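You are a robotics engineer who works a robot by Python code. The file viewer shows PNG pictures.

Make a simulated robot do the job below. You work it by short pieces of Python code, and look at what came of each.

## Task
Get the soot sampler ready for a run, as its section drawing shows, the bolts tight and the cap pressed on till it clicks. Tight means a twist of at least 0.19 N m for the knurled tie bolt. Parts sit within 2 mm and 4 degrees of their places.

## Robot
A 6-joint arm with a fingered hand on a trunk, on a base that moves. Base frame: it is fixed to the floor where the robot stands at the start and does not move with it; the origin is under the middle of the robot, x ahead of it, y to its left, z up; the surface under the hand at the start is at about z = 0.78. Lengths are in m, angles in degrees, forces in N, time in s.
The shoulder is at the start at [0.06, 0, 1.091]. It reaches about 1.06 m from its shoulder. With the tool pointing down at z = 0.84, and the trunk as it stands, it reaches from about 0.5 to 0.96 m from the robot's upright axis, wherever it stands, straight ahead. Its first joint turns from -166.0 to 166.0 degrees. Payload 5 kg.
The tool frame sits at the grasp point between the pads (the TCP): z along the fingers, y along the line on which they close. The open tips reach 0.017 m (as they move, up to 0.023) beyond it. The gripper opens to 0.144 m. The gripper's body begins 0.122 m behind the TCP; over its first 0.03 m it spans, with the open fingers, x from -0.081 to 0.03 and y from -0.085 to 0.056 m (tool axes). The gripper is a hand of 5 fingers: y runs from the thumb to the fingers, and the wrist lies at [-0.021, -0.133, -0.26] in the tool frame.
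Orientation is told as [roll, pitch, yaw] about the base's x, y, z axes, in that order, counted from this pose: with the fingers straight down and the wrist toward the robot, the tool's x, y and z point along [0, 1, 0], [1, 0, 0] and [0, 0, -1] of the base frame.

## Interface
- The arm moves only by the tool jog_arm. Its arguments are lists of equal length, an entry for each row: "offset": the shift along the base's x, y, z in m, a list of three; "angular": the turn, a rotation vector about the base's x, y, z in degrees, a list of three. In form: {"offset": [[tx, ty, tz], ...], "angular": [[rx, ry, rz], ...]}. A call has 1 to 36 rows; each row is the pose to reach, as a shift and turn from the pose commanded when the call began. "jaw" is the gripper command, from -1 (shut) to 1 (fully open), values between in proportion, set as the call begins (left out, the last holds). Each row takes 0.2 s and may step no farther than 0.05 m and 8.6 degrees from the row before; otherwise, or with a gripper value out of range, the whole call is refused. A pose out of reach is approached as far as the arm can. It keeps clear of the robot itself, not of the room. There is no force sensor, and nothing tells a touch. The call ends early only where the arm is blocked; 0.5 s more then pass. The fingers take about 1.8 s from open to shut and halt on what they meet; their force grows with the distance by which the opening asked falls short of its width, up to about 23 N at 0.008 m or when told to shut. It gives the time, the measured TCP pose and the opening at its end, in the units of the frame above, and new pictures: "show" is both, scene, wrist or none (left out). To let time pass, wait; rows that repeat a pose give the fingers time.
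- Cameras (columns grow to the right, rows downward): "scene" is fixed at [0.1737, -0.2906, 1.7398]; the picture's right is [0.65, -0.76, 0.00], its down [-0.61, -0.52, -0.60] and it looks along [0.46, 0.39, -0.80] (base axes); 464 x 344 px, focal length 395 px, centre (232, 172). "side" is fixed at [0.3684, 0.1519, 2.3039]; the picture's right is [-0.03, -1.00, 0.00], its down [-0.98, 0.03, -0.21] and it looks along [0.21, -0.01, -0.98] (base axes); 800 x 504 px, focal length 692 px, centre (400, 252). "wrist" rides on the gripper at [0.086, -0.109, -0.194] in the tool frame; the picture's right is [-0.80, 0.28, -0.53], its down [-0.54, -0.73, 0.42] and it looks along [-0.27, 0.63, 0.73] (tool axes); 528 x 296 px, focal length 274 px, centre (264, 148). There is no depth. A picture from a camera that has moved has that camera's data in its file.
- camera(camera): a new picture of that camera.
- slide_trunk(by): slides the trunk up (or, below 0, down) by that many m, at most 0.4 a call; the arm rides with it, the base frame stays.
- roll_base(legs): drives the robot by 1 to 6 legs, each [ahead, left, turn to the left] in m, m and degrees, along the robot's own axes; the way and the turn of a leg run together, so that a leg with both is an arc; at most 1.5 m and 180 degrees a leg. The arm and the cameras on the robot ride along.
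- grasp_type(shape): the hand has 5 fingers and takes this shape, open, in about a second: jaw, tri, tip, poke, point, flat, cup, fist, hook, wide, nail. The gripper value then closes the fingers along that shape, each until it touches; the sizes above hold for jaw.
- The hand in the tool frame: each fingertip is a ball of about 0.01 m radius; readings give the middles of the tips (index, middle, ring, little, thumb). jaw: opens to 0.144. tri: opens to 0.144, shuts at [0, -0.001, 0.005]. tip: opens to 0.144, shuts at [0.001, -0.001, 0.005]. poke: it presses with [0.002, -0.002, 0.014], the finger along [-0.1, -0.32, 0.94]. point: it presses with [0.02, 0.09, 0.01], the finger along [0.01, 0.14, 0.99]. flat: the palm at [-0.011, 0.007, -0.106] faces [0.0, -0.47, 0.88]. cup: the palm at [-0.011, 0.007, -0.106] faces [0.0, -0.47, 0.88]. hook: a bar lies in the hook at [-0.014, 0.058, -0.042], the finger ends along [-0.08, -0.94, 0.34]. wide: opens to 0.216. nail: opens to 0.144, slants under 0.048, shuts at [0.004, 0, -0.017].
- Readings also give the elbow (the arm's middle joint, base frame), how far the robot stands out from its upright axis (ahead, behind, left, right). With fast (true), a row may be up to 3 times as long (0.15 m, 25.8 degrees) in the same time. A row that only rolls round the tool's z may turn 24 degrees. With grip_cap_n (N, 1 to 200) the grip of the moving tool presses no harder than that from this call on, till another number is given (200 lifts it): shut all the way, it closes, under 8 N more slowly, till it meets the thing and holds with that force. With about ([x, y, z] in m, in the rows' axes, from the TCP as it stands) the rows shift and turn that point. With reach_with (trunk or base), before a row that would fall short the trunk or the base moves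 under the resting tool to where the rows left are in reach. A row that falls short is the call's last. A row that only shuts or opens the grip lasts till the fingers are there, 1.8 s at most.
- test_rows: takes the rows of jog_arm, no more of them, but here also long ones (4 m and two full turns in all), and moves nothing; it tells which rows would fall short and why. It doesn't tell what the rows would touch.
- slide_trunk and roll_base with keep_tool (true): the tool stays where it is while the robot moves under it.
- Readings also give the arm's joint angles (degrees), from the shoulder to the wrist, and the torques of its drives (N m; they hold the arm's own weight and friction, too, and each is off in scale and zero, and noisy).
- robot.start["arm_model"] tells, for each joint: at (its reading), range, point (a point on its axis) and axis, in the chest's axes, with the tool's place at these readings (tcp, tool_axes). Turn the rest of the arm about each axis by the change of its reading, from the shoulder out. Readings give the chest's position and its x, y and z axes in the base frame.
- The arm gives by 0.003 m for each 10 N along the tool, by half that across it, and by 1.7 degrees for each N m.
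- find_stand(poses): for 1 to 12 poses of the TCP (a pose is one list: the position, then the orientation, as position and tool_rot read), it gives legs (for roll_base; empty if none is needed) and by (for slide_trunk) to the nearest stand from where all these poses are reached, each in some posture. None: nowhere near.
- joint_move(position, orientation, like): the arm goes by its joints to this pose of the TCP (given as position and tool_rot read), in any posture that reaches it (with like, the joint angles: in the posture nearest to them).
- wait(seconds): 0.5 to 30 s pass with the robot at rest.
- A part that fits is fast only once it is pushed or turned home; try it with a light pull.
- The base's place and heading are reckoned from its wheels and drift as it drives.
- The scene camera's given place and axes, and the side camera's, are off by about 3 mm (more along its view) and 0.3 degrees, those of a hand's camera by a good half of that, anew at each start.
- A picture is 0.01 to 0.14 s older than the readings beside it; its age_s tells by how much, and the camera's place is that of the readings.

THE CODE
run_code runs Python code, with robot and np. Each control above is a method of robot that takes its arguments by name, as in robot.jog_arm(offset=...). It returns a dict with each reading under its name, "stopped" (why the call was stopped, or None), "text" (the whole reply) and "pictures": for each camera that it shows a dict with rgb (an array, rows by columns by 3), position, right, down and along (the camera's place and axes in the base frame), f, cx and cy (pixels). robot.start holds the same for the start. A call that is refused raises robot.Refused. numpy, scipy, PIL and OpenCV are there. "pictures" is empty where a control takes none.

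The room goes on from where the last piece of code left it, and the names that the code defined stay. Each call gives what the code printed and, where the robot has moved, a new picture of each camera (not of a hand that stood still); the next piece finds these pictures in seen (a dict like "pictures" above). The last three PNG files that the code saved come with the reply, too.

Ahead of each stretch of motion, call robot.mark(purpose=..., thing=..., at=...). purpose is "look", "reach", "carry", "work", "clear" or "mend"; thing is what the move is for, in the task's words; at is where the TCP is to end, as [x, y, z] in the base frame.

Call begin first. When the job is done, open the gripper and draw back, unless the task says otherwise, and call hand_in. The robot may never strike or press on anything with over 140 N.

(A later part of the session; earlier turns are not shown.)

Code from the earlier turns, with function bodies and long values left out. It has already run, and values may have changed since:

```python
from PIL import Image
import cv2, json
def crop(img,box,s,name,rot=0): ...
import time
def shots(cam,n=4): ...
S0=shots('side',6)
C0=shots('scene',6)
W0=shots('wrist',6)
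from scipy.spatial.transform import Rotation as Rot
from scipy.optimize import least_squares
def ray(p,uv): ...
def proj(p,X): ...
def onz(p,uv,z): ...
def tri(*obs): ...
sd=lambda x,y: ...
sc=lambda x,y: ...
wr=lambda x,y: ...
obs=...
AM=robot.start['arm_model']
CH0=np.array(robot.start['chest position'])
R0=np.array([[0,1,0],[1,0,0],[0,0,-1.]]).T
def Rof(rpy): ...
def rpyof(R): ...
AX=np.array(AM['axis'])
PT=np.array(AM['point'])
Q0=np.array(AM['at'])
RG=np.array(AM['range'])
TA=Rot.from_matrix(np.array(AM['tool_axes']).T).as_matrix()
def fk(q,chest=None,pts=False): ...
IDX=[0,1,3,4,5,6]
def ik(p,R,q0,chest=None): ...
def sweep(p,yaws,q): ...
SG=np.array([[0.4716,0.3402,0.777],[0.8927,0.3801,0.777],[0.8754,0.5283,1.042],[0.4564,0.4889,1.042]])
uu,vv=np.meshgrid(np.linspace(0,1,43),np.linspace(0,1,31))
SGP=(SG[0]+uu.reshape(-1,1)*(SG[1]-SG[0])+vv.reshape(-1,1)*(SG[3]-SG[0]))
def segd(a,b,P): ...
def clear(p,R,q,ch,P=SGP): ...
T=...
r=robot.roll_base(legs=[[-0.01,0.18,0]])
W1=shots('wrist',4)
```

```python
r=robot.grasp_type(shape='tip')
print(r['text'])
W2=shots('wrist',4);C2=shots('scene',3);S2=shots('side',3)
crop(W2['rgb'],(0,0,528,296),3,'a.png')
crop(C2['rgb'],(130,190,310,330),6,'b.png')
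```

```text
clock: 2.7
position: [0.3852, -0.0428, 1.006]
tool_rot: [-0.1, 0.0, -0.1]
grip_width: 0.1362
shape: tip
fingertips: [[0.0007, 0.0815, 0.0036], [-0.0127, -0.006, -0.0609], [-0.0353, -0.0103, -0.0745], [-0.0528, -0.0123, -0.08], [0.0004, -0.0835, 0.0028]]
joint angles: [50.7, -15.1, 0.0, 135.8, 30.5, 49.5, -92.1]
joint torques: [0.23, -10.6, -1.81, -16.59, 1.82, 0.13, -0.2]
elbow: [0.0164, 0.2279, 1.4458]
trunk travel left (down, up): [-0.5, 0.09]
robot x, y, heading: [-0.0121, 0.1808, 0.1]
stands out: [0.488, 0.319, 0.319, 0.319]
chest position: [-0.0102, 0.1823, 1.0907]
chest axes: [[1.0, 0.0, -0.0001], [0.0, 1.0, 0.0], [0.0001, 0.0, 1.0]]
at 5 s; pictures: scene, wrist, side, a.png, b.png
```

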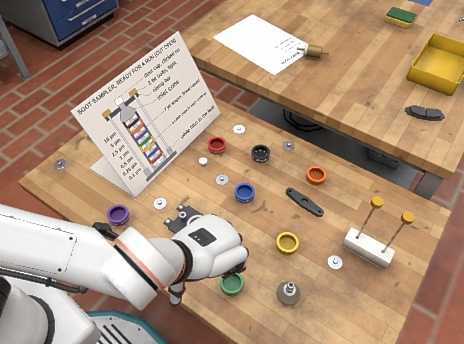

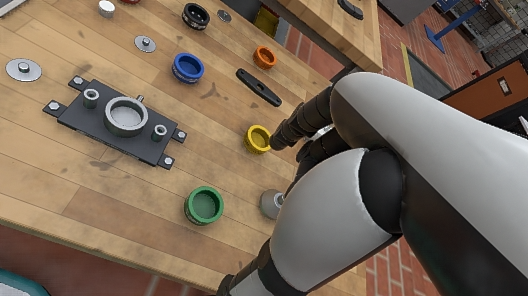

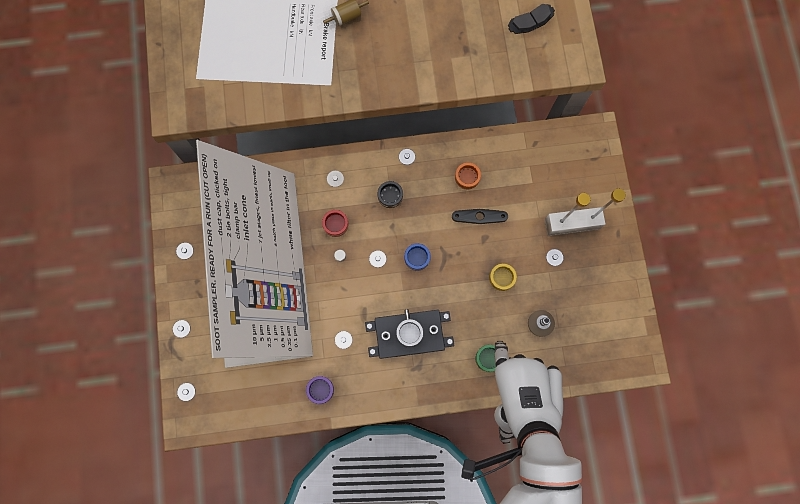

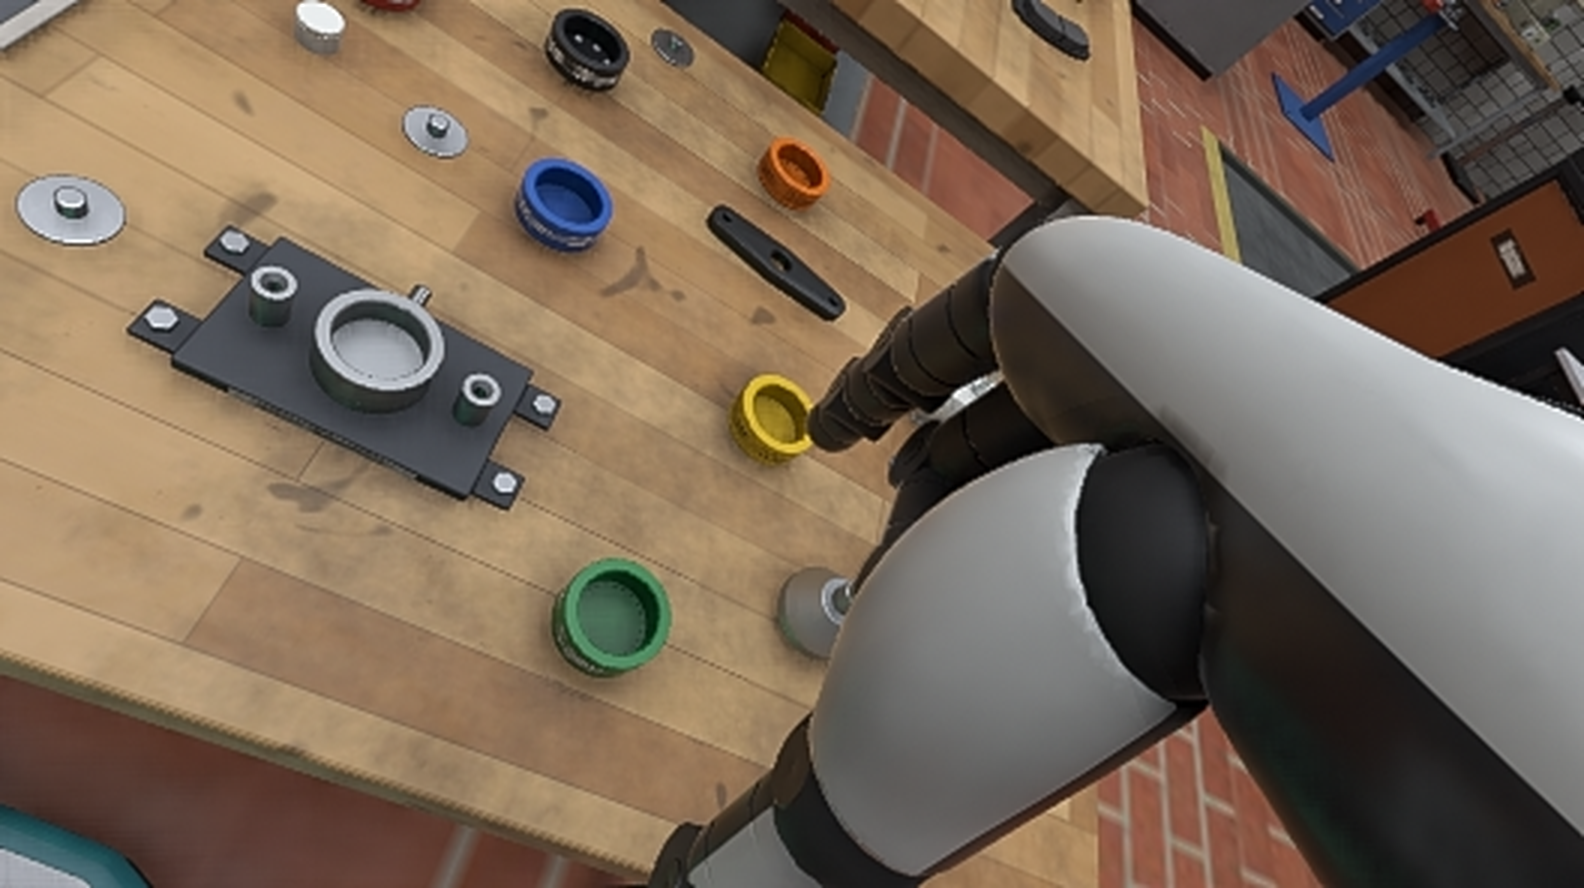

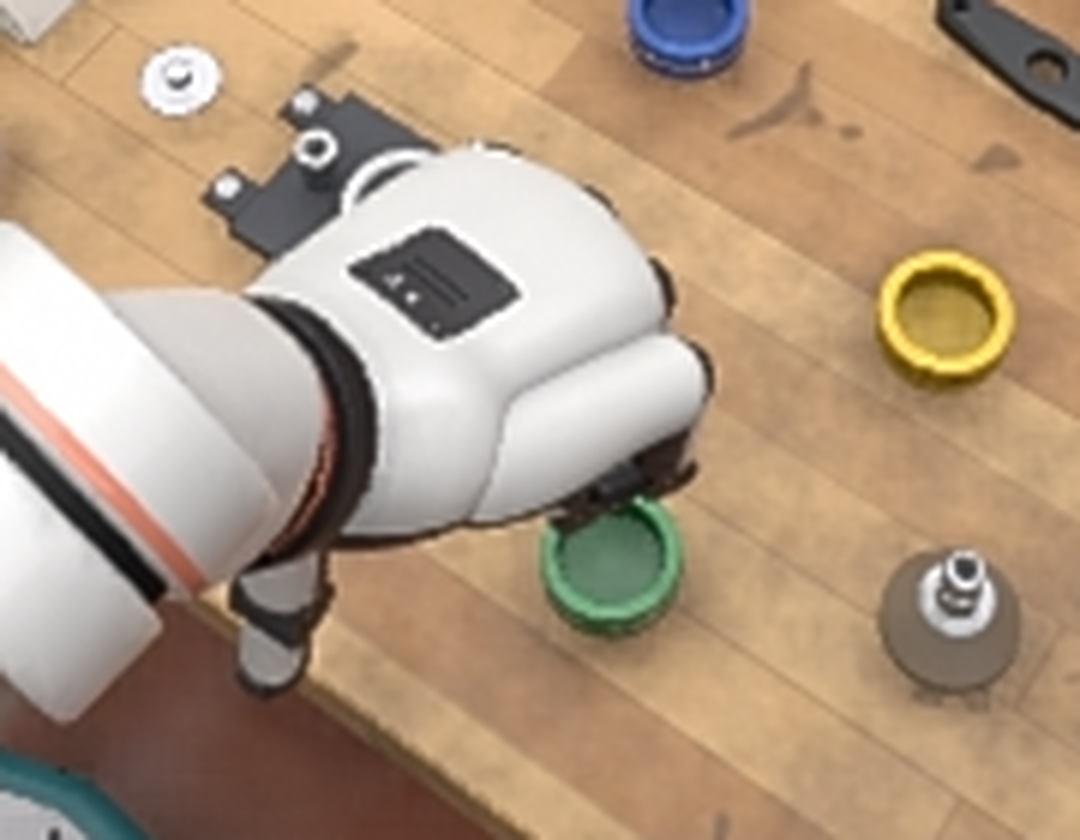

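```python
cmd={'p':np.array([0.3850,-0.0428,1.0062]),'R':Rof([0,0,0])}
LOG=[]
def jawof(w): return float(np.clip(-1+2*w/0.144,-1,1))
def plan(wps,v=0.2,acc=0.45,w=36.,blend=0.04,v0=None,v1=None,d0=0.0,d1=0.0):
    # wps: list of (pos, R or yaw or None)
    Ps=[cmd['p'].copy()];Rs=[cmd['R'].copy()]
    for p,R in wps:
        Ps.append(np.array(p,float)); Rs.append(Rs[-1] if R is None else (Rof([0,0,R]) if np.isscalar(R) else R))
    rv=[np.zeros(3)]
    for a,b in zip(Rs[:-1],Rs[1:]): rv.append(rv[-1]+Rot.from_matrix(b@a.T).as_rotvec())
    fin=Rot.from_matrix(Rs[-1]@Rs[0].T).as_rotvec()
    if np.linalg.norm(fin-rv[-1])<0.2: rv[-1]=fin
    k=v/np.radians(w)
    X=np.c_[np.array(Ps),np.array(rv)*k]
    ln=lambda d: np.maximum(np.linalg.norm(d[...,:3],axis=-1),np.linalg.norm(d[...,3:],axis=-1))
    pts=[X[0]]
    for i in range(1,len(X)-1):
        la,lb=ln(X[i]-X[i-1]),ln(X[i+1]-X[i])
        ba=min(blend,la*0.5)/max(la,1e-9);bb=min(blend,lb*0.5)/max(lb,1e-9)
        A=X[i]+(X[i-1]-X[i])*ba;B=X[i]+(X[i+1]-X[i])*bb
        for t in np.linspace(0,1,12): pts.append((1-t)**2*A+2*t*(1-t)*X[i]+t*t*B)
    pts.append(X[-1]);pts=np.array(pts)
    s=np.r_[0,np.cumsum(ln(np.diff(pts,axis=0)))];L=max(s[-1],1e-6)
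    ss=np.linspace(0,L,600);vv=np.full(600,v)
    if v0: vv=np.minimum(vv,np.sqrt(v0**2+2*acc*np.maximum(0,ss-d0)))
    if v1: vv=np.minimum(vv,np.sqrt(v1**2+2*acc*np.maximum(0,L-d1-ss)))
    vv=np.minimum(vv,np.minimum(np.sqrt(2*acc*ss),np.sqrt(2*acc*(L-ss))))
    tt=np.r_[0,np.cumsum(2*np.diff(ss)/np.maximum(vv[1:]+vv[:-1],1e-6))]
    n=max(1,int(np.ceil(tt[-1]/0.2-0.05)))
    si=np.interp(np.arange(1,n+1)/n*tt[-1],tt,ss)
    Y=np.stack([np.interp(si,s,pts[:,j]) for j in range(6)],1)
    return Y[:,:3]-Ps[0],np.degrees(Y[:,3:]/k)
def run(off,ang,quiet=False,**kw):
    global last
    r=robot.jog_arm(offset=np.round(off,5).tolist(),angular=np.round(ang,3).tolist(),**kw)
    cmd['p']=cmd['p']+off[-1];cmd['R']=Rot.from_rotvec(np.radians(ang[-1])).as_matrix()@cmd['R']
    last=r;LOG.append((cmd['p'].copy(),cmd['R'].copy(),r))
    if r['stopped']: print('STOPPED',r['stopped'],r['text'])
    if not quiet: print('t',r['clock'],'n',len(off),'cmd',cmd['p'],np.round(rpyof(cmd['R']),1),'err mm',np.round((np.array(r['position'])-cmd['p'])*1e3,1),'rot',r['tool_rot'],'w',r['grip_width'],'q',r['joint angles'],'chz',r['chest position'][2])
    return r
def go(wps,width=None,cap=None,**kw):
    off,ang=plan(wps,**kw);a={}
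    if width is not None: a['jaw']=jawof(width)
    if cap is not None: a['grip_cap_n']=cap
    return run(off,ang,**a)
def grip(width,cap=None):
    a={'jaw':jawof(width)}
    if cap is not None: a['grip_cap_n']=cap
    r=run(np.zeros((1,3)),np.zeros((1,3)),**a); print('tips',r['fingertips'][0],r['fingertips'][4]); return r
def check(wps,P=None,**kw):
    off,ang=plan(wps,**kw);q=np.array(last['joint angles']);ch=np.array(last['chest position']);Q=[];C=[]
    for o,a in zip(off,ang):
        p=cmd['p']+o;R=Rot.from_rotvec(np.radians(a)).as_matrix()@cmd['R'];q,e=ik(p,R,q,ch);Q.append(q);C.append(clear(p,R,q,ch,SGP if P is None else P))
        if e>1e-4: print('IK err',p,e)
    Q=np.array(Q);print('rows',len(off),'qmin',Q.min(0).round(),'qmax',Q.max(0).round(),'maxstep',np.abs(np.diff(Q,axis=0)).max(0).round() if len(Q)>1 else 0,'clear',np.min(C,0))
    t=robot.test_rows(offset=np.round(off,5).tolist(),angular=np.round(ang,3).tolist()); print(t['text'][:300])
last=r
wp=[([0.80,0.235,0.92],-5),([0.874,0.285,0.835],-5)]
check(wp,blend=0.08)
go(wp,width=0.035,blend=0.08)
print(last['fingertips'])
W3=shots('wrist',4)
crop(W3['rgb'],(0,0,528,296),3,'a.png')
crop(W3['rgb'],(170,140,330,280),7,'b.png')
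```

```text
rows 18 qmin [ -8. -15.   0.  62. -25.  19. -91.] qmax [ 49.  56.   0. 136.  32.  48.  18.] maxstep [ 7.  6.  0.  7.  8.  6. 11.] clear [0.14  0.084 0.061]
every row is in reach
fingertips at the last pose, as now bent (base frame): [[0.955, 0.279, 0.831], [0.867, 0.273, 0.901], [0.86, 0.25, 0.913], [0.858, 0.235, 0.922], [0.791, 0.292, 0.832]]
t 12.1 n 18 cmd [0.874 0.285 0.835] [ 0.  0. -5.] err mm [ 0.4 -0.3  1. ] rot [-0.1, 0.2, -5.2] w 0.0343 q [-7.7, 55.8, 0.0, 62.6, -25.5, 30.6, 18.5] chz 1.0907
[[0.0015, 0.0271, 0.0061], [-0.0116, -0.0055, -0.0671], [-0.036, -0.0096, -0.0789], [-0.0523, -0.0116, -0.0878], [0.0003, -0.0294, 0.0038]]
at 12 s; pictures: scene, wrist, side, a.png, b.png
```

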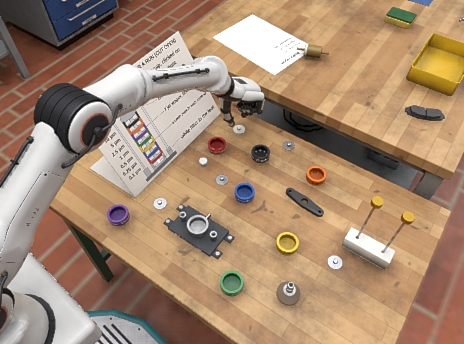

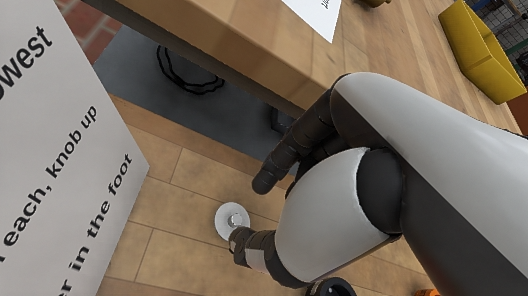

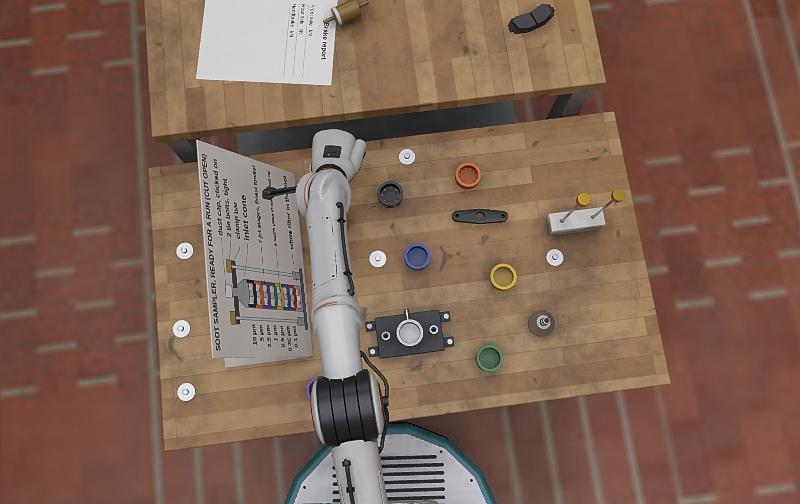

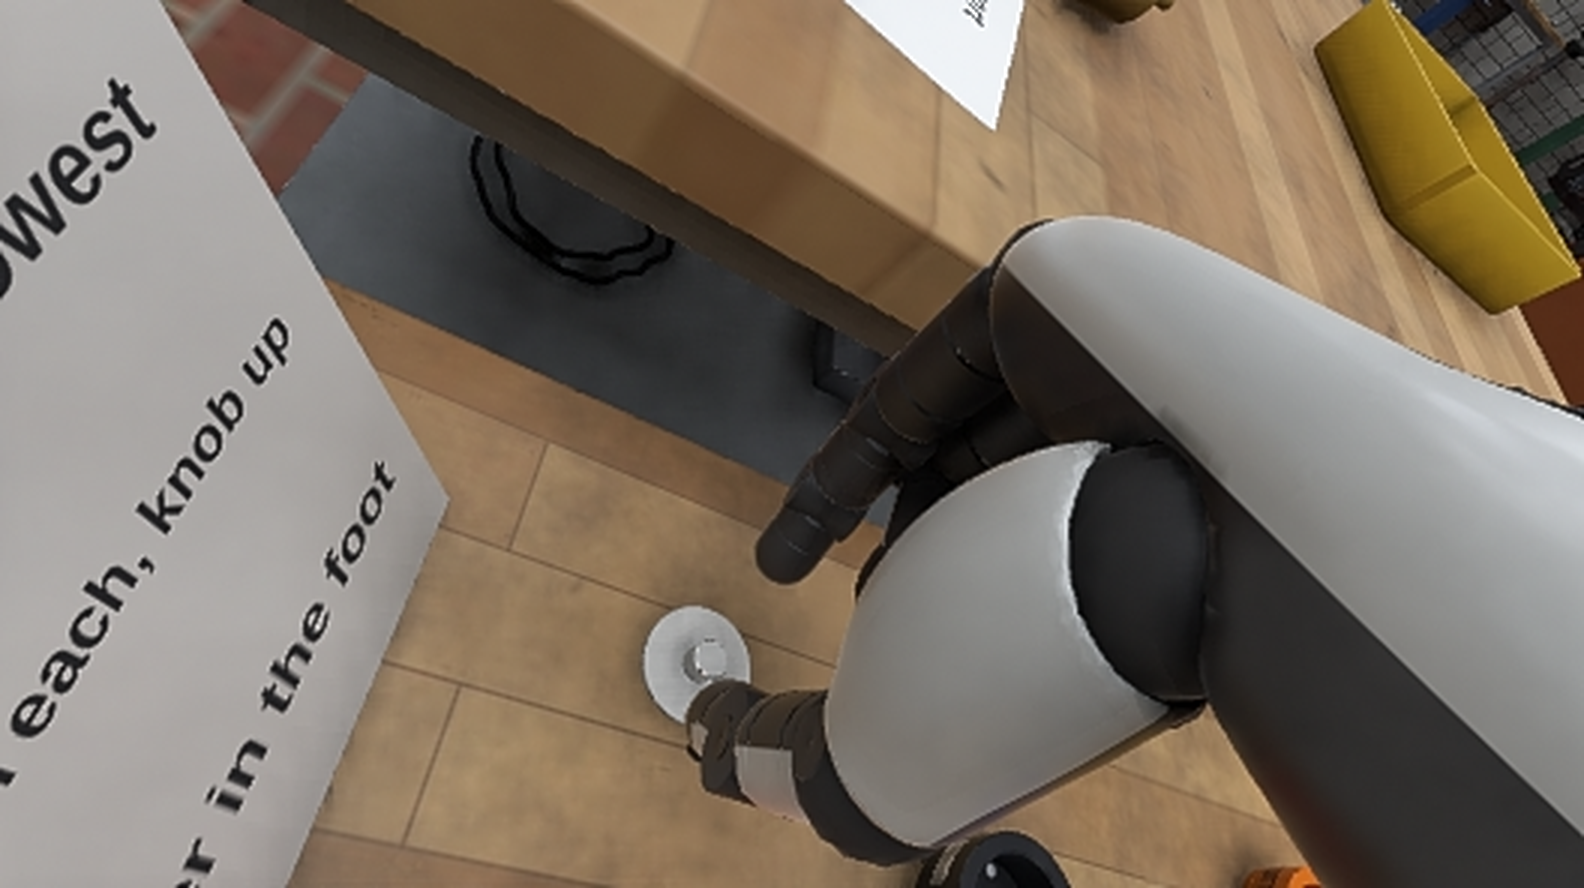

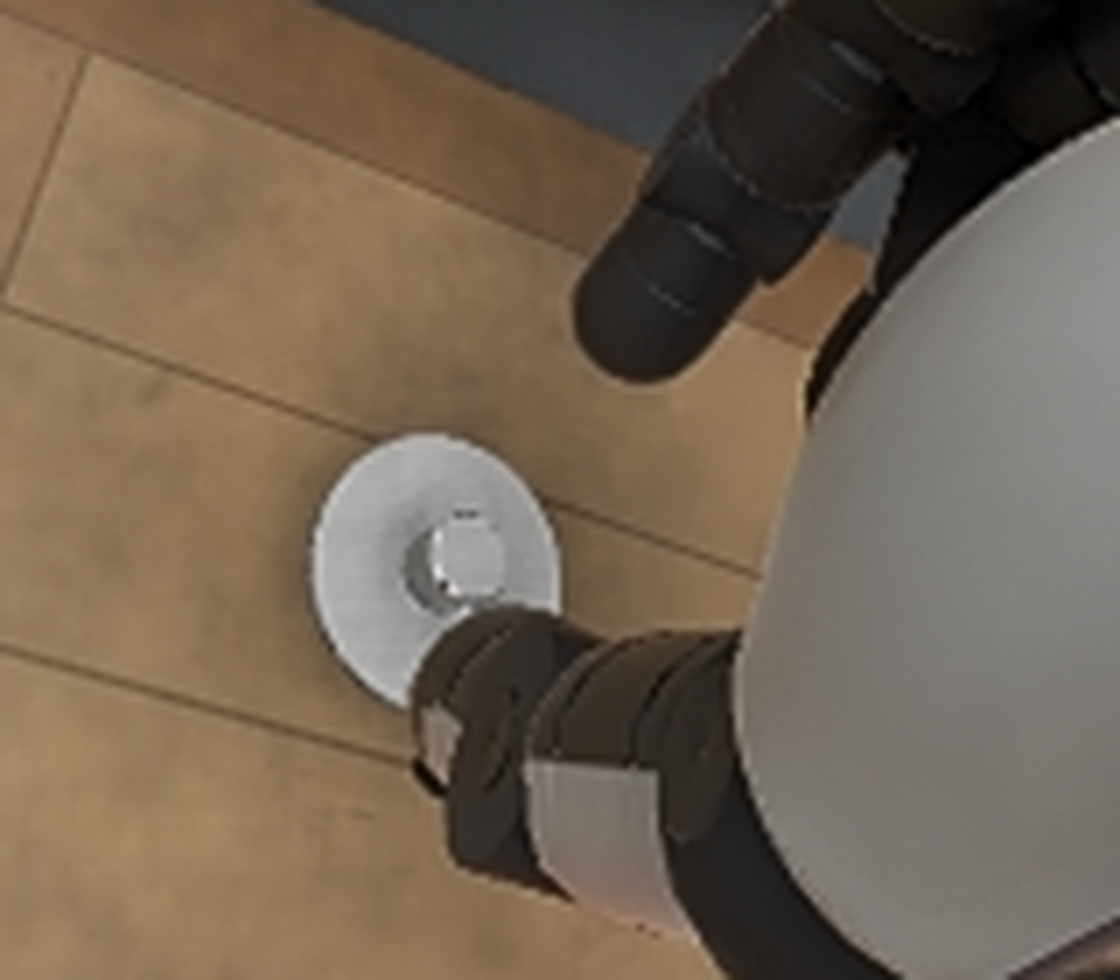

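```python
from scipy.ndimage import map_coordinates, gaussian_filter1d
def circ(C,R,th,n=None):
    if n is None: e1,e2=np.array([1.,0,0]),np.array([0,1.,0])
    else:
        n=np.array(n)/np.linalg.norm(n);e1=np.cross([0,1,0],n);e1/=np.linalg.norm(e1);e2=np.cross(n,e1)
    return np.asarray(C)+R*(np.cos(th)[:,None]*e1+np.sin(th)[:,None]*e2)
def samp(img,uv):
    return np.stack([map_coordinates(img[...,c].astype(float),[uv[...,1]-0.5,uv[...,0]-0.5],order=1,mode='nearest') for c in range(3)],-1)
def edges(p,C,R,th,search=2.0,n=None,minq=6,mask=None,sig=None):
    a=proj(p,circ(C,R,th,n));b=proj(p,circ(C,R*1.02,th,n));t=proj(p,circ(C,R,th+0.01,n))-a
    N=np.c_[t[:,1],-t[:,0]];N/=np.linalg.norm(N,axis=1)[:,None];N*=np.sign(np.sum(N*(b-a),1))[:,None]
    T=np.c_[-N[:,1],N[:,0]]
    s=np.arange(-search-1.5,search+1.51,0.125)
    pr=sum(samp(p['rgb'],a[:,None]+s[None,:,None]*N[:,None]+k*T[:,None]) for k in(-0.5,0,0.5))/3
    g=np.linalg.norm(gaussian_filter1d(pr,3.5,axis=1,order=1),axis=-1)*8
    ok=np.abs(s)<=search
    pk=np.zeros_like(g,bool);pk[:,1:-1]=(g[:,1:-1]>=g[:,2:])&(g[:,1:-1]>g[:,:-2])
    sc_=np.where(pk&ok,g*np.exp(-0.5*(s/(sig or search*0.7))**2),0);i=sc_.argmax(1);q=g[np.arange(len(th)),i]
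    uv=a+s[i][:,None]*N;H,W=p['rgb'].shape[:2]
    good=(sc_.max(1)>0)&(q>minq)&(uv[:,0]>2)&(uv[:,0]<W-2)&(uv[:,1]>2)&(uv[:,1]<H-2)
    if mask is not None: good&=~mask[np.clip(uv[:,1].astype(int),0,H-1),np.clip(uv[:,0].astype(int),0,W-1)]
    return th[good],uv[good],N[good]
def adj(p,x):
    q=dict(p);Rr=Rot.from_rotvec(x[3:6]).as_matrix();q['position']=p['position']+x[:3]
    for k in('right','down','along'): q[k]=Rr@p[k]
    return q
def orth(p):
    M=Rot.from_matrix(np.c_[p['right'],p['down'],p['along']]).as_matrix();q=dict(p);q['right'],q['down'],q['along']=M.T;return q
def overlay(p,circles,box,s,name,pts=None):
    im=cv2.resize(p['rgb'][box[1]:box[3],box[0]:box[2]],None,fx=s,fy=s,interpolation=cv2.INTER_CUBIC)
    for c in circles:
        uv=(proj(p,circ(c[0],c[1],np.linspace(0,2*np.pi,48,endpoint=False),c[2] if len(c)>2 else None))-box[:2])*s
        for u in uv: cv2.circle(im,(int(u[0]),int(u[1])),1,(255,0,255),-1)
    if pts is not None:
        for u in (np.array(pts)-box[:2])*s: cv2.circle(im,(int(u[0]),int(u[1])),2,(0,255,255),-1)
    if name: Image.fromarray(im).save(name)
    return im
# point-based first pass
w3=lambda x,y:(x/3,y/3)
ob2={k:[( {id(S0):'S',id(C0):'C',id(W0):'W0'}[id(p)],uv) for p,uv in o] for k,o in obs.items()}
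for k,uv in {'black':w3(590,41),'orange':w3(797,168),'blue':w3(567,196),'yellow':w3(778,413),'green':w3(617,614),'foot':w3(379,339),'postR':w3(480,390),'postL':w3(273,283),'nutRF':w3(545,403),'nutRN':w3(505,482),'barc':w3(779,260),'barL':w3(724,218),'barR':w3(833,303),'cap':w3(320,16)}.items(): ob2[k].append(('W1',uv))
ob2['filter'].append(('W3',(170+437/7,140+572/7)))
ob2['pl_near']=[('S',sd(213,839)),('C',sc(100,466)),('W1',w3(71,209))]
ob2['pl_mid']=[('S',sd(351,515)),('C',sc(410,348)),('W1',w3(435,131))]
ob2['pl_far']=[('S',sd(468,106)),('C',sc(744,178)),('W1',w3(673,47))]
ob2['purple']=[('S',sd(120,1040)),('C',(118,213.5))]
CAM={'S':orth(S0),'C':orth(C0),'W0':orth(W0),'W1':orth(W1),'W3':orth(W3)}
PRI={'S':(0.004,0.006),'C':(0.004,0.006),'W0':(0.003,0.004),'W1':(0.001,0.002),'W3':(0.001,0.002)}
ck=list(CAM);pk_=list(ob2)
x0=np.r_[np.zeros(6*len(ck)),np.concatenate([tri(*[(CAM[c],uv) for c,uv in ob2[k]])[0] for k in pk_])]
def f(x):
    cs={c:adj(CAM[c],x[6*i:6*i+6]) for i,c in enumerate(ck)};X=x[6*len(ck):].reshape(-1,3);r=[]
    for k,Xk in zip(pk_,X):
        for c,uv in ob2[k]: r+=list((proj(cs[c],Xk)-uv)/0.25)
    for i,c in enumerate(ck): r+=list(x[6*i:6*i+3]/PRI[c][0])+list(x[6*i+3:6*i+6]/PRI[c][1])
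    return np.array(r)
s=least_squares(f,x0,x_scale=0.001,loss='soft_l1');print(np.std(s.fun))
for i,c in enumerate(ck): print(c,s.x[6*i:6*i+3]*1e3,np.degrees(s.x[6*i+3:6*i+6]))
OBJ=dict(zip(pk_,s.x[6*len(ck):].reshape(-1,3)))
for k in OBJ: print(k,OBJ[k])
CA={c:adj(CAM[c],s.x[6*i:6*i+6]) for i,c in enumerate(ck)}
```

```text
0.5593705505359043
S [-1.9556  0.4051  0.825 ] [-0.1239 -0.1683  0.1667]
C [ 1.4183 -2.2777 -1.7366] [0.3634 0.0375 0.1737]
W0 [ 1.3707  1.5279 -0.432 ] [ 0.0239  0.0333 -0.0436]
W1 [ 0.159  -0.3502  0.3322] [-0.0628 -0.0316 -0.168 ]
W3 [-0.2797  0.2892 -0.2241] [0.0208 0.0204 0.0003]
red [0.7637 0.2828 0.8084]
black [0.8282 0.1589 0.8049]
orange [ 0.8687 -0.0193  0.8023]
blue [0.6816 0.1022 0.8058]
yellow [ 0.6312 -0.0851  0.8055]
green [ 0.4538 -0.0456  0.8062]
foot [0.5125 0.1249 0.8155]
postR [0.518  0.0726 0.8157]
postL [0.5075 0.176  0.8163]
nutRF [0.5487 0.0424 0.7908]
nutRN [0.4932 0.0368 0.7909]
pl_R [ 0.6757 -0.2076  0.781 ]
pl_Rk [ 0.6755 -0.2066  0.7907]
filter [0.8733 0.2841 0.7845]
cap [0.6906 0.2741 0.7987]
barc [ 0.7746 -0.043   0.7911]
barL [0.777  0.0089 0.7902]
barR [ 0.7724 -0.0959  0.7911]
bolt1 [ 0.7463 -0.2217  1.0022]
bolt2 [ 0.7535 -0.2911  1.0016]
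hole1 [ 0.7481 -0.2188  0.8253]
hole2 [ 0.7551 -0.2876  0.8256]
conetop [ 0.527  -0.1648  0.8437]
pl_near [0.5042 0.2695 0.7831]
pl_mid [0.683  0.1904 0.7829]
pl_far [0.9235 0.1175 0.7824]
purple [0.3972 0.318  0.8083]
at 12 s; pictures: none, as the robot has not moved
```

```python
STG=['red','blue','yellow','green','purple','orange','black']
PLS=['pl_near','pl_mid','pl_far','pl_R','filter','B1','B2','B3']
for k,uv in {'B1':(186,392),'B2':(181.5,328),'B3':(184.5,251)}.items(): OBJ[k]=onz(CA['S'],uv,0.784)
PAR={'zs':0.805,'Ro':0.029,'Ri':0.021,'zp':0.783,'Rp':0.0185,'zf':0.8155,'zq':0.8157,'Rq':0.0095,'Rfo':0.029,'Rfi':0.021}
for k in STG+PLS+['foot','postL','postR']: PAR[k+'x'],PAR[k+'y']=OBJ[k][:2]
def CIR(k):
    if k in STG: return [('zs','Ro'),('zs','Ri')]
    if k in PLS: return [('zp','Rp')]
    if k=='foot': return [('zf','Rfo'),('zf','Rfi')]
    return [('zq','Rq')]
VIS={'S':STG+PLS+['foot','postL','postR'],'C':STG+['pl_near','pl_mid','pl_far','pl_R','filter','B1','foot','postL','postR'],'W0':['green','yellow','orange','pl_R','postR'],'W1':['green','blue','black','orange','pl_near','pl_mid','foot','postL','postR'],'W3':['filter']}
DX={c:s.x[6*i:6*i+6].copy() for i,c in enumerate(ck)}
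def BA(iters=3,search=(2.0,1.2,1.0)):
    ck=list(CAM);names=list(PAR)
    for it in range(iters):
        E=[]
        for c in ck:
            p=adj(CAM[c],DX[c])
            for k in VIS[c]:
                for z,R in CIR(k):
                    C=[PAR[k+'x'],PAR[k+'y'],PAR[z]];n=int(np.clip(2*np.pi*PAR[R]*p['f']/np.linalg.norm(C-p['position'])/1.5,16,80))
                    th,uv,N=edges(p,C,PAR[R],np.linspace(0,2*np.pi,n,endpoint=False),search[min(it,len(search)-1)],mask=p.get('mask'))
                    if len(th): E.append((c,k,z,R,th,uv,N))
        def f(x):
            cs={c:adj(CAM[c],x[6*i:6*i+6]) for i,c in enumerate(ck)};P=dict(zip(names,x[6*len(ck):]));r=[]
            for c,k,z,R,th,uv,N in E: r.append(np.sum((proj(cs[c],circ([P[k+'x'],P[k+'y'],P[z]],P[R],th))-uv)*N,1)/0.3)
            r=np.concatenate(r);r=np.sign(r)*np.sqrt(2*(np.sqrt(1+r*r)-1))*0.5
            pr=[np.r_[x[6*i:6*i+3]/PRI[c][0],x[6*i+3:6*i+6]/PRI[c][1]] for i,c in enumerate(ck)]
            return np.concatenate([r]+pr)
        s=least_squares(f,np.r_[np.concatenate([DX[c] for c in ck]),[PAR[n] for n in names]],x_scale=0.001,max_nfev=15)
        for i,c in enumerate(ck): DX[c]=s.x[6*i:6*i+6]
        PAR.update(zip(names,s.x[6*len(ck):]))
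    print('rms',np.std(s.fun))
    for c in ck: CA[c]=adj(CAM[c],DX[c]);print(c,np.round(DX[c][:3]*1e3,1),np.round(np.degrees(DX[c][3:]),2))
    print({k:round(v,4) for k,v in PAR.items()})
BA(4)
def allc(c): return [([PAR[k+'x'],PAR[k+'y'],PAR[z]],PAR[R]) for k in VIS[c] for z,R in CIR(k)]
overlay(CA['W1'],allc('W1'),(0,0,290,240),5,'a.png');overlay(CA['S'],allc('S'),(300,140,570,410),5,'b.png');overlay(CA['W3'],allc('W3'),(190,170,290,260),10,'c.png');
```

```text
rms 0.37833673740638973
S [ 0.2 -1.3  1.2] [-0.05 -0.08  0.23]
C [ 1.8  2.  -2.1] [ 0.22 -0.07  0.26]
W0 [0.4 3.3 1.6] [-0.1  -0.13  0.05]
W1 [-0.1 -0.2  1.3] [ 0.01 -0.18 -0.04]
W3 [-0.1 -0.3 -1.4] [ 0.04  0.06 -0.01]
{'zs': np.float64(0.8109), 'Ro': np.float64(0.0285), 'Ri': np.float64(0.0224), 'zp': np.float64(0.7871), 'Rp': np.float64(0.0189), 'zf': np.float64(0.8202), 'zq': np.float64(0.8209), 'Rq': np.float64(0.0091), 'Rfo': np.float64(0.0285), 'Rfi': np.float64(0.0229), 'redx': np.float64(0.7628), 'redy': np.float64(0.2836), 'bluex': np.float64(0.6808), 'bluey': np.float64(0.1025), 'yellowx': np.float64(0.6301), 'yellowy': np.float64(-0.0846), 'greenx': np.float64(0.4542), 'greeny': np.float64(-0.045), 'purplex': np.float64(0.3974), 'purpley': np.float64(0.3187), 'orangex': np.float64(0.8659), 'orangey': np.float64(-0.0182), 'blackx': np.float64(0.8268), 'blacky': np.float64(0.1592), 'pl_nearx': np.float64(0.5032), 'pl_neary': np.float64(0.2688), 'pl_midx': np.float64(0.6817), 'pl_midy': np.float64(0.1906), 'pl_farx': np.float64(0.9211), 'pl_fary': np.float64(0.1184), 'pl_Rx': np.float64(0.6745), 'pl_Ry': np.float64(-0.2058), 'filterx': np.float64(0.8723), 'filtery': np.float64(0.2847), 'B1x': np.float64(0.4006), 'B1y': np.float64(0.6077), 'B2x': np.float64(0.5368), 'B2y': np.float64(0.6236), 'B3x': np.float64(0.7113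), 'B3y': np.float64(0.6232), 'footx': np.float64(0.5118), 'footy': np.float64(0.1244), 'postLx': np.float64(0.5066), 'postLy': np.float64(0.1758), 'postRx': np.float64(0.5171), 'postRy': np.float64(0.0728)}
at 12 s; pictures: a.png, b.png, c.png
```

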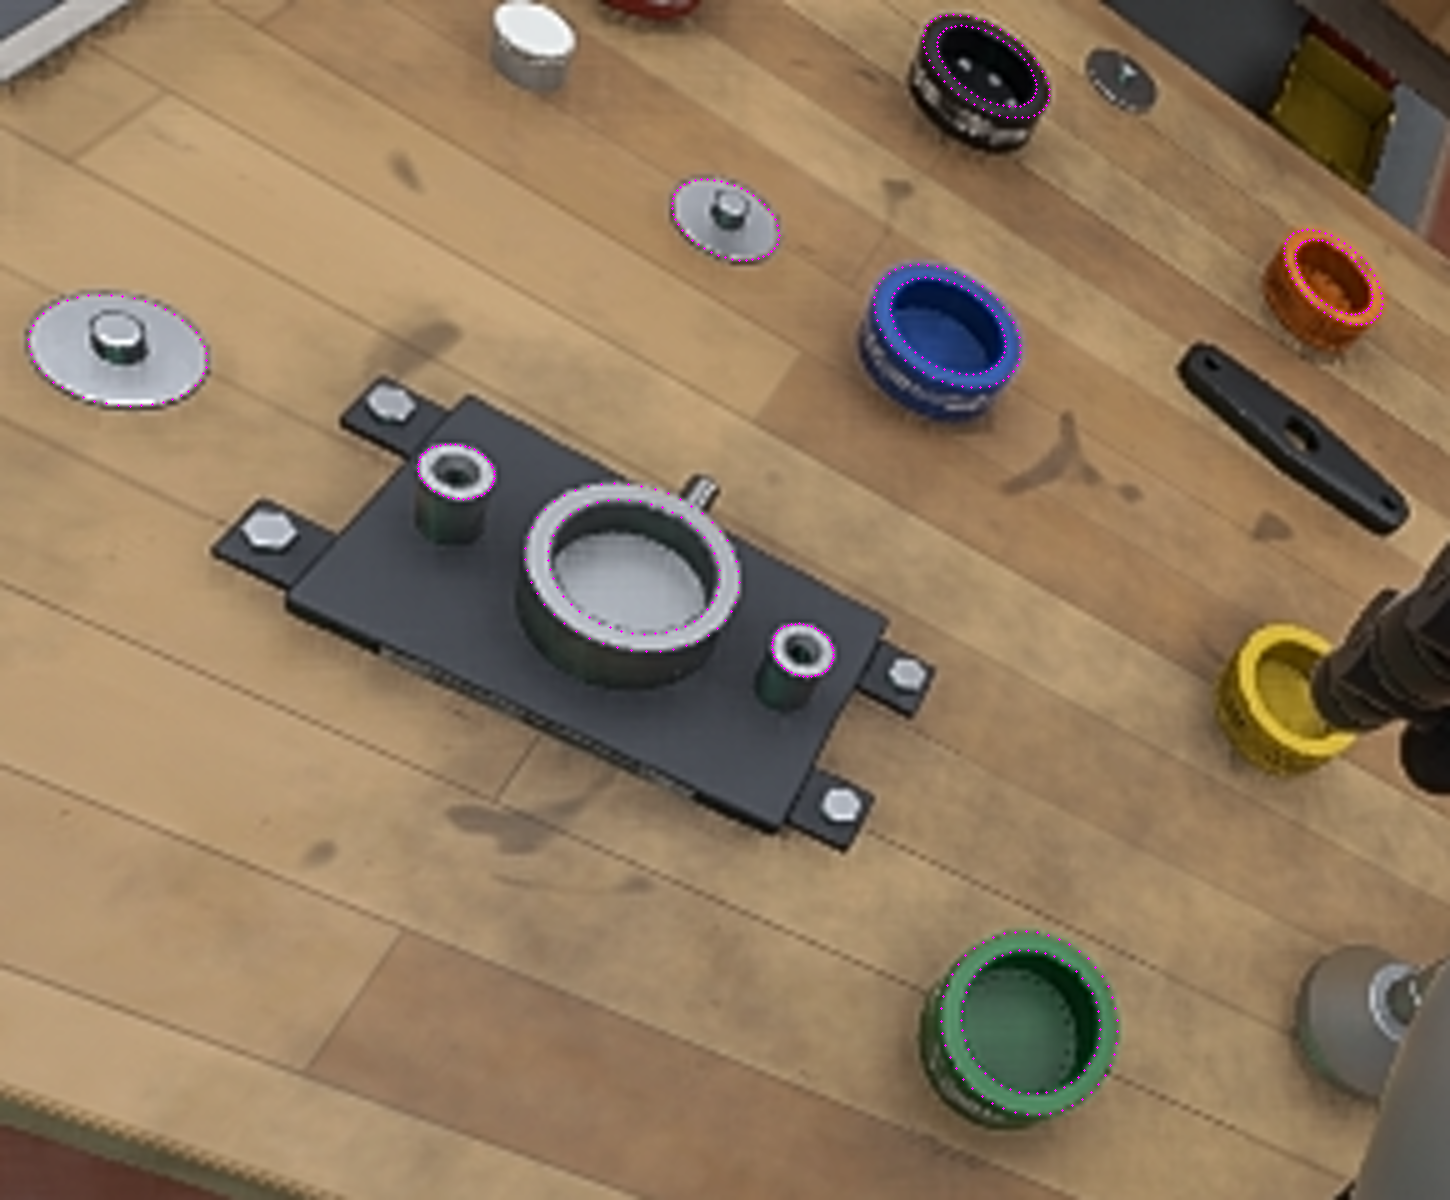

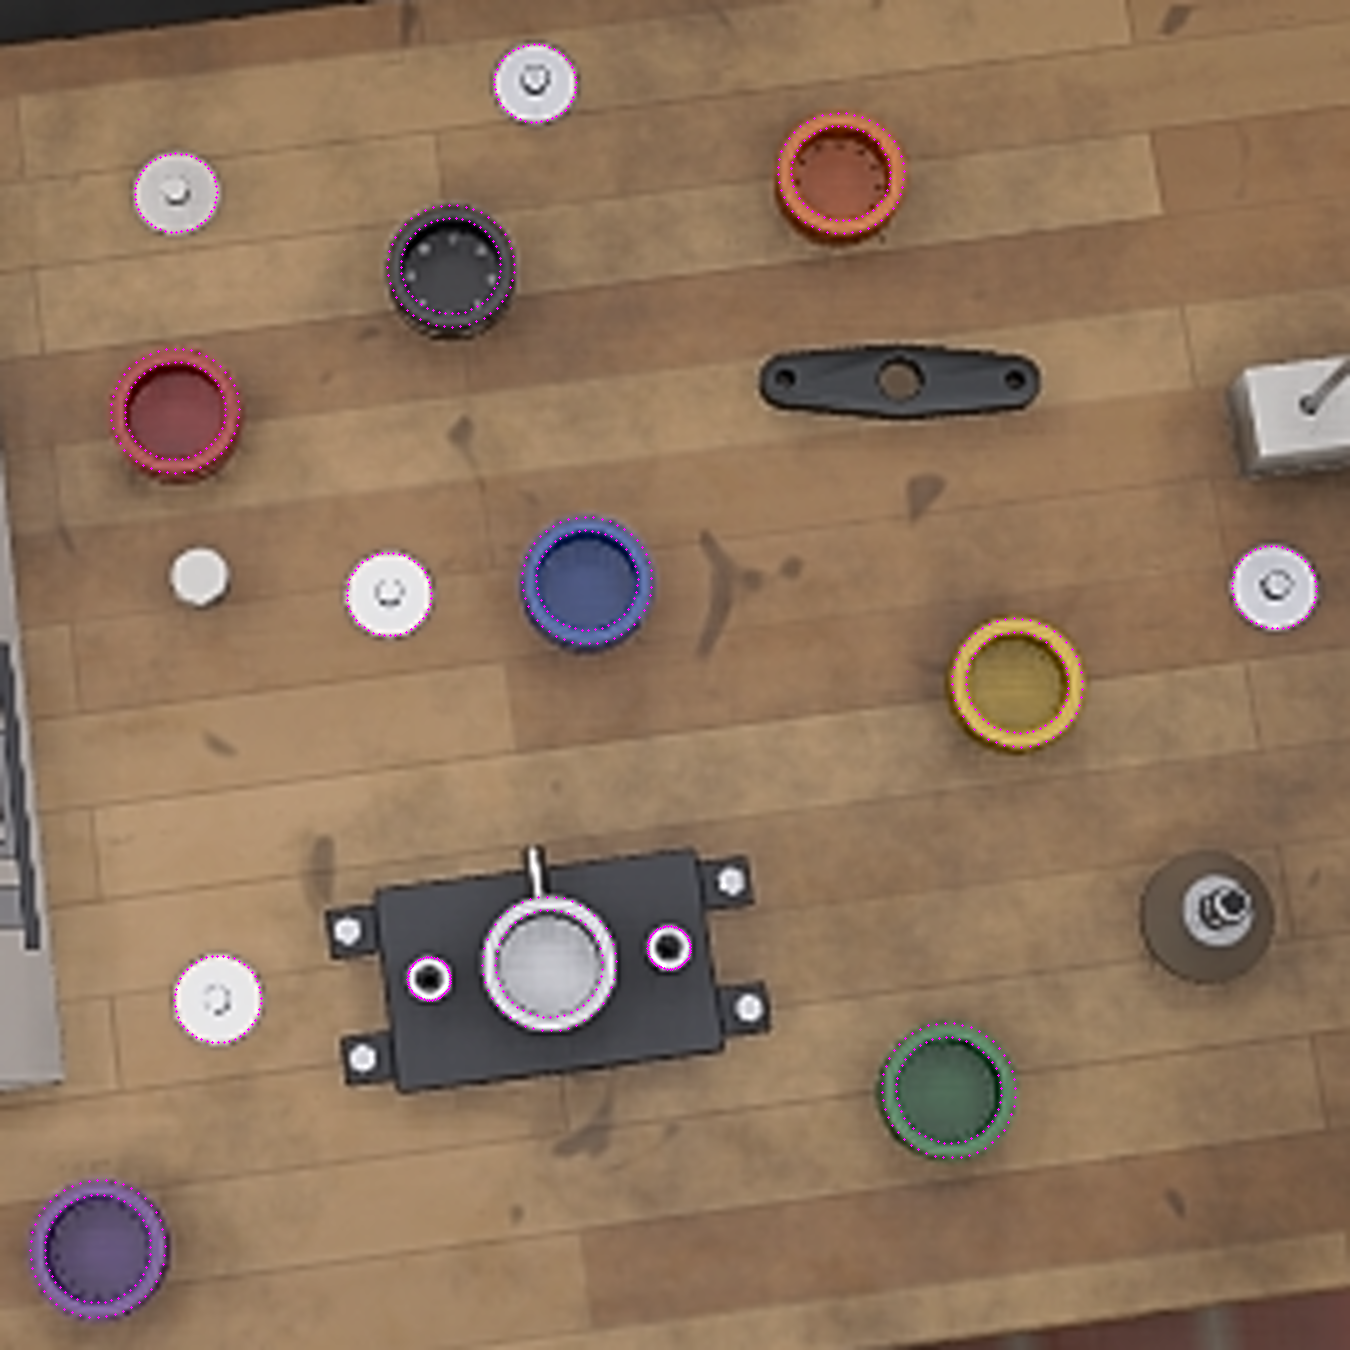

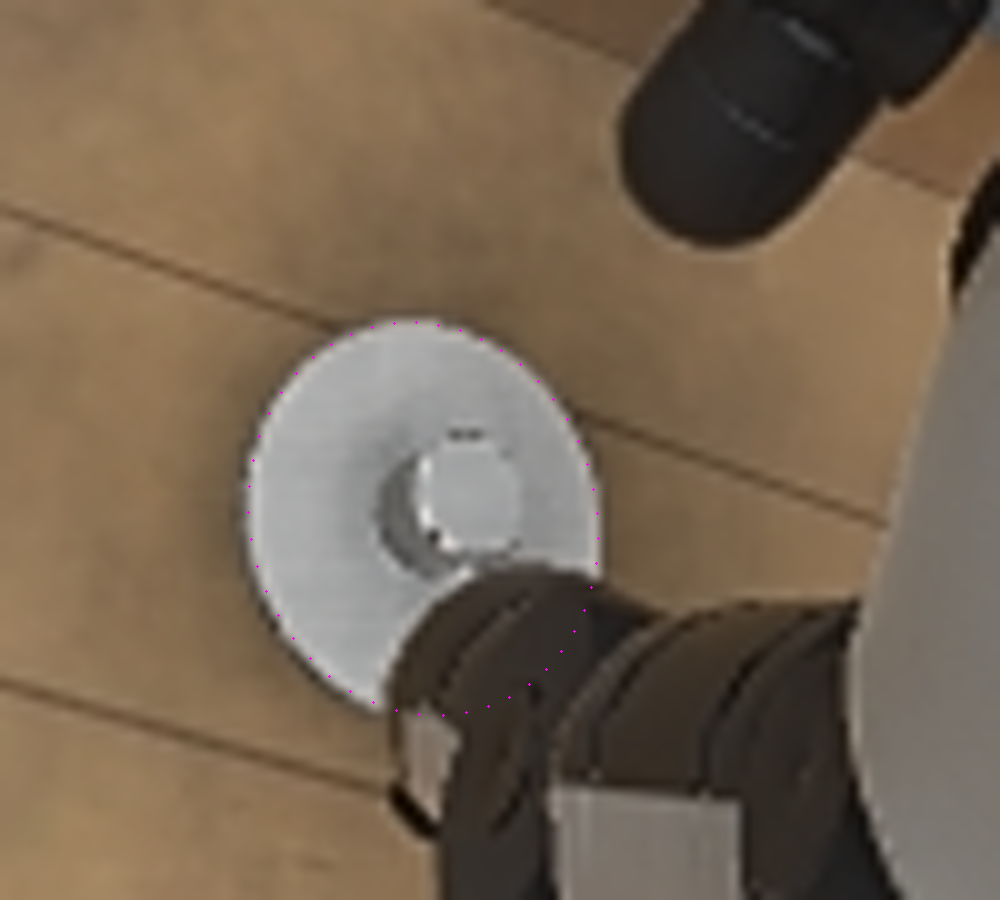

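```python
from scipy.ndimage import gaussian_filter, binary_erosion, binary_opening, binary_closing
GX=np.arange(0.28,1.02,0.001);GY=np.arange(-0.44,0.72,0.001)
TQ=np.array([onz(CA['S'],uv,0.785)[:2] for uv in [(149,168),(165,450),(670,383),(614,112)]])
TM=np.zeros((len(GX),len(GY)),np.uint8);cv2.fillConvexPoly(TM,np.int32(np.c_[(TQ[:,1]-GY[0])*1e3,(TQ[:,0]-GX[0])*1e3]),1);TM=binary_erosion(TM,iterations=6)
def woodmask(rgb):
    a=cv2.GaussianBlur(rgb,(0,0),0.8);h=cv2.cvtColor(a,cv2.COLOR_RGB2HSV)
    m=(h[...,0]>=9)&(h[...,0]<=21)&(h[...,1]>45)&(h[...,1]<150)&(h[...,2]>70)
    m=binary_opening(m,iterations=2)
    return binary_erosion(m,iterations=4)
def ortho(p,zt):
    X=np.stack(list(np.meshgrid(GX,GY,indexing='ij'))+[np.full((len(GX),len(GY)),zt)],-1)
    dep=(X-p['position'])@p['along'];uv=proj(p,X).astype(np.float32)-0.5
    g=np.log(p['rgb'].astype(np.float32).sum(-1)+10)
    o=cv2.remap(g,uv[...,0],uv[...,1],cv2.INTER_CUBIC)
    m=(cv2.remap(woodmask(p['rgb']).astype(np.uint8),uv[...,0],uv[...,1],cv2.INTER_NEAREST)>0)&TM&(dep>0.05)
    return o,m,dep/p['f']
def bandp(o,m,s1):
    mf=m.astype(np.float32);o=np.where(m,o,0).astype(np.float32)
    G=lambda a,s:cv2.GaussianBlur(a,(0,0),s)
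    return G(o,s1)/(G(mf,s1)+1e-6)-G(o,7)/(G(mf,7)+1e-6)
def match(pa,pb,zt,h=18,maxres=0.0026,s1=1.6,OB=None):
    oa,ma,ra=ortho(pa,zt);ob,mb,_=ortho(pb,zt) if OB is None else OB
    m=ma&mb&(ra<maxres);A=bandp(oa,m,s1);B=bandp(ob,m,s1);me=binary_erosion(m,iterations=3);out=[]
    Ax,Ay=np.gradient(A)
    for i in range(h,len(GX)-h,int(1.6*h)):
        for j in range(h,len(GY)-h,int(1.6*h)):
            w=me[i-h:i+h,j-h:j+h]
            if w.mean()<0.45: continue
            I,J=np.nonzero(w);I=I+i-h;J=J+j-h;a=A[I,J];d=np.zeros(2)
            for _ in range(8):
                b=map_coordinates(B,[I+d[0],J+d[1]],order=1);k=a.std()/(b.std()+1e-9)
                Jm=np.c_[Ax[I,J],Ay[I,J],np.ones(len(I))];e=a-k*b
                d+=np.linalg.lstsq(Jm,e,rcond=None)[0][:2]
                if np.abs(d).max()>5: break
            cc=np.corrcoef(a,b)[0,1]
            if np.abs(d).max()>5 or cc<0.75: continue
            cov=np.linalg.inv(Jm[:,:2].T@Jm[:,:2])*e.var()*40+np.eye(2)*0.12**2
            L=np.linalg.cholesky(np.linalg.inv(cov)).T*1e3
            X=np.array([GX[0]+I.mean()*1e-3,GY[0]+J.mean()*1e-3,zt])
            out.append((proj(pa,X),proj(pb,X+np.r_[d*1e-3,0]),L))
    return [np.array(z) for z in zip(*out)] if out else None
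def onzv(p,uv,z):
    d=p['along']+np.outer((uv[:,0]-p['cx'])/p['f'],p['right'])+np.outer((uv[:,1]-p['cy'])/p['f'],p['down'])
    return p['position']+d*((z-p['position'][2])/d[:,2])[:,None]
PAR['zt']=0.785
PAIRS=[('W0','S'),('W1','S'),('W3','S'),('C','S'),('W0','W1'),('W3','C')]
def rob(r): return np.sign(r)*np.sqrt(2*(np.sqrt(1+r*r)-1))
def BA(iters=2,search=1.0):
    ck=list(CAM);names=list(PAR)
    for it in range(iters):
        E=[]
        for c in ck:
            p=CA[c]=adj(CAM[c],DX[c])
            for k in VIS.get(c,[]):
                for z,R in CIR(k):
                    C=[PAR[k+'x'],PAR[k+'y'],PAR[z]];n=int(np.clip(2*np.pi*PAR[R]*p['f']/np.linalg.norm(C-p['position'])/1.5,16,80))
                    th,uv,N=edges(p,C,PAR[R],np.linspace(0,2*np.pi,n,endpoint=False),search,mask=p.get('mask'))
                    if len(th): E.append((c,k,z,R,th,uv,N))
        M=[(a,b,match(CA[a],CA[b],PAR['zt'],maxres=0.004 if a=='C' else 0.0026)) for a,b in PAIRS];M=[m for m in M if m[2] is not None]
        def f(x,det=False):
            cs={c:adj(CAM[c],x[6*i:6*i+6]) for i,c in enumerate(ck)};P=dict(zip(names,x[6*len(ck):]));r=[]
            for c,k,z,R,th,uv,N in E: r.append(np.sum((proj(cs[c],circ([P[k+'x'],P[k+'y'],P[z]],P[R],th))-uv)*N,1)/0.3)
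            r=rob(np.concatenate(r))*0.25
            rm=[np.einsum('nij,nj->ni',L,(onzv(cs[a],ua,P['zt'])-onzv(cs[b],ub,P['zt']))[:,:2]).ravel() for a,b,(ua,ub,L) in M]
            if det: print([(a,b,len(q)//2,round(float(np.std(q)),2)) for (a,b,_),q in zip(M,rm)])
            pr=[np.r_[x[6*i:6*i+3]/PRI[c][0],x[6*i+3:6*i+6]/PRI[c][1]] for i,c in enumerate(ck)]
            return np.concatenate([r,rob(np.concatenate(rm))]+pr)
        s=least_squares(f,np.r_[np.concatenate([DX[c] for c in ck]),[PAR[n] for n in names]],x_scale=0.001,max_nfev=15)
        for i,c in enumerate(ck): DX[c]=s.x[6*i:6*i+6]
        PAR.update(zip(names,map(float,s.x[6*len(ck):])))
    f(s.x,True)
    for c in ck: CA[c]=adj(CAM[c],DX[c]);print(c,np.round(DX[c][:3]*1e3,1),np.round(np.degrees(DX[c][3:]),2))
    print({k:round(v,4) for k,v in PAR.items()})
t0=time.time();BA(3);print(time.time()-t0)
```

```text
[('W0', 'S', 197, 0.91), ('W1', 'S', 202, 0.89), ('W3', 'S', 22, 0.87), ('C', 'S', 406, 0.82), ('W0', 'W1', 119, 0.81), ('W3', 'C', 17, 1.03)]
S [2.1 1.5 0.3] [-0.21 -0.06  0.16]
C [ 2.7  0.5 -2.8] [ 0.19 -0.05  0.22]
W0 [1.2 2.2 0.4] [-0.17 -0.11  0.01]
W1 [ 0.7 -0.2 -0.2] [-0.15 -0.16 -0.12]
W3 [-1.1 -0.2  0.4] [-0.05 -0.1   0.01]
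{'zs': 0.8084, 'Ro': 0.0286, 'Ri': 0.0224, 'zp': 0.7846, 'Rp': 0.0189, 'zf': 0.8174, 'zq': 0.8182, 'Rq': 0.0092, 'Rfo': 0.0286, 'Rfi': 0.0229, 'redx': 0.7646, 'redy': 0.2821, 'bluex': 0.6824, 'bluey': 0.101, 'yellowx': 0.6316, 'yellowy': -0.0864, 'greenx': 0.4553, 'greeny': -0.0465, 'purplex': 0.3989, 'purpley': 0.3177, 'orangex': 0.8678, 'orangey': -0.0202, 'blackx': 0.8285, 'blacky': 0.1575, 'pl_nearx': 0.5045, 'pl_neary': 0.2675, 'pl_midx': 0.6832, 'pl_midy': 0.1891, 'pl_farx': 0.9229, 'pl_fary': 0.1165, 'pl_Rx': 0.676, 'pl_Ry': -0.2079, 'filterx': 0.874, 'filtery': 0.2829, 'B1x': 0.4024, 'B1y': 0.6066, 'B2x': 0.5388, 'B2y': 0.6223, 'B3x': 0.7133, 'B3y': 0.6217, 'footx': 0.5132, 'footy': 0.1232, 'postLx': 0.508, 'postLy': 0.1747, 'postRx': 0.5185, 'postRy': 0.0715, 'zt': 0.7822}
32.520692348480225
at 12 s; pictures: none, as the robot has not moved
```

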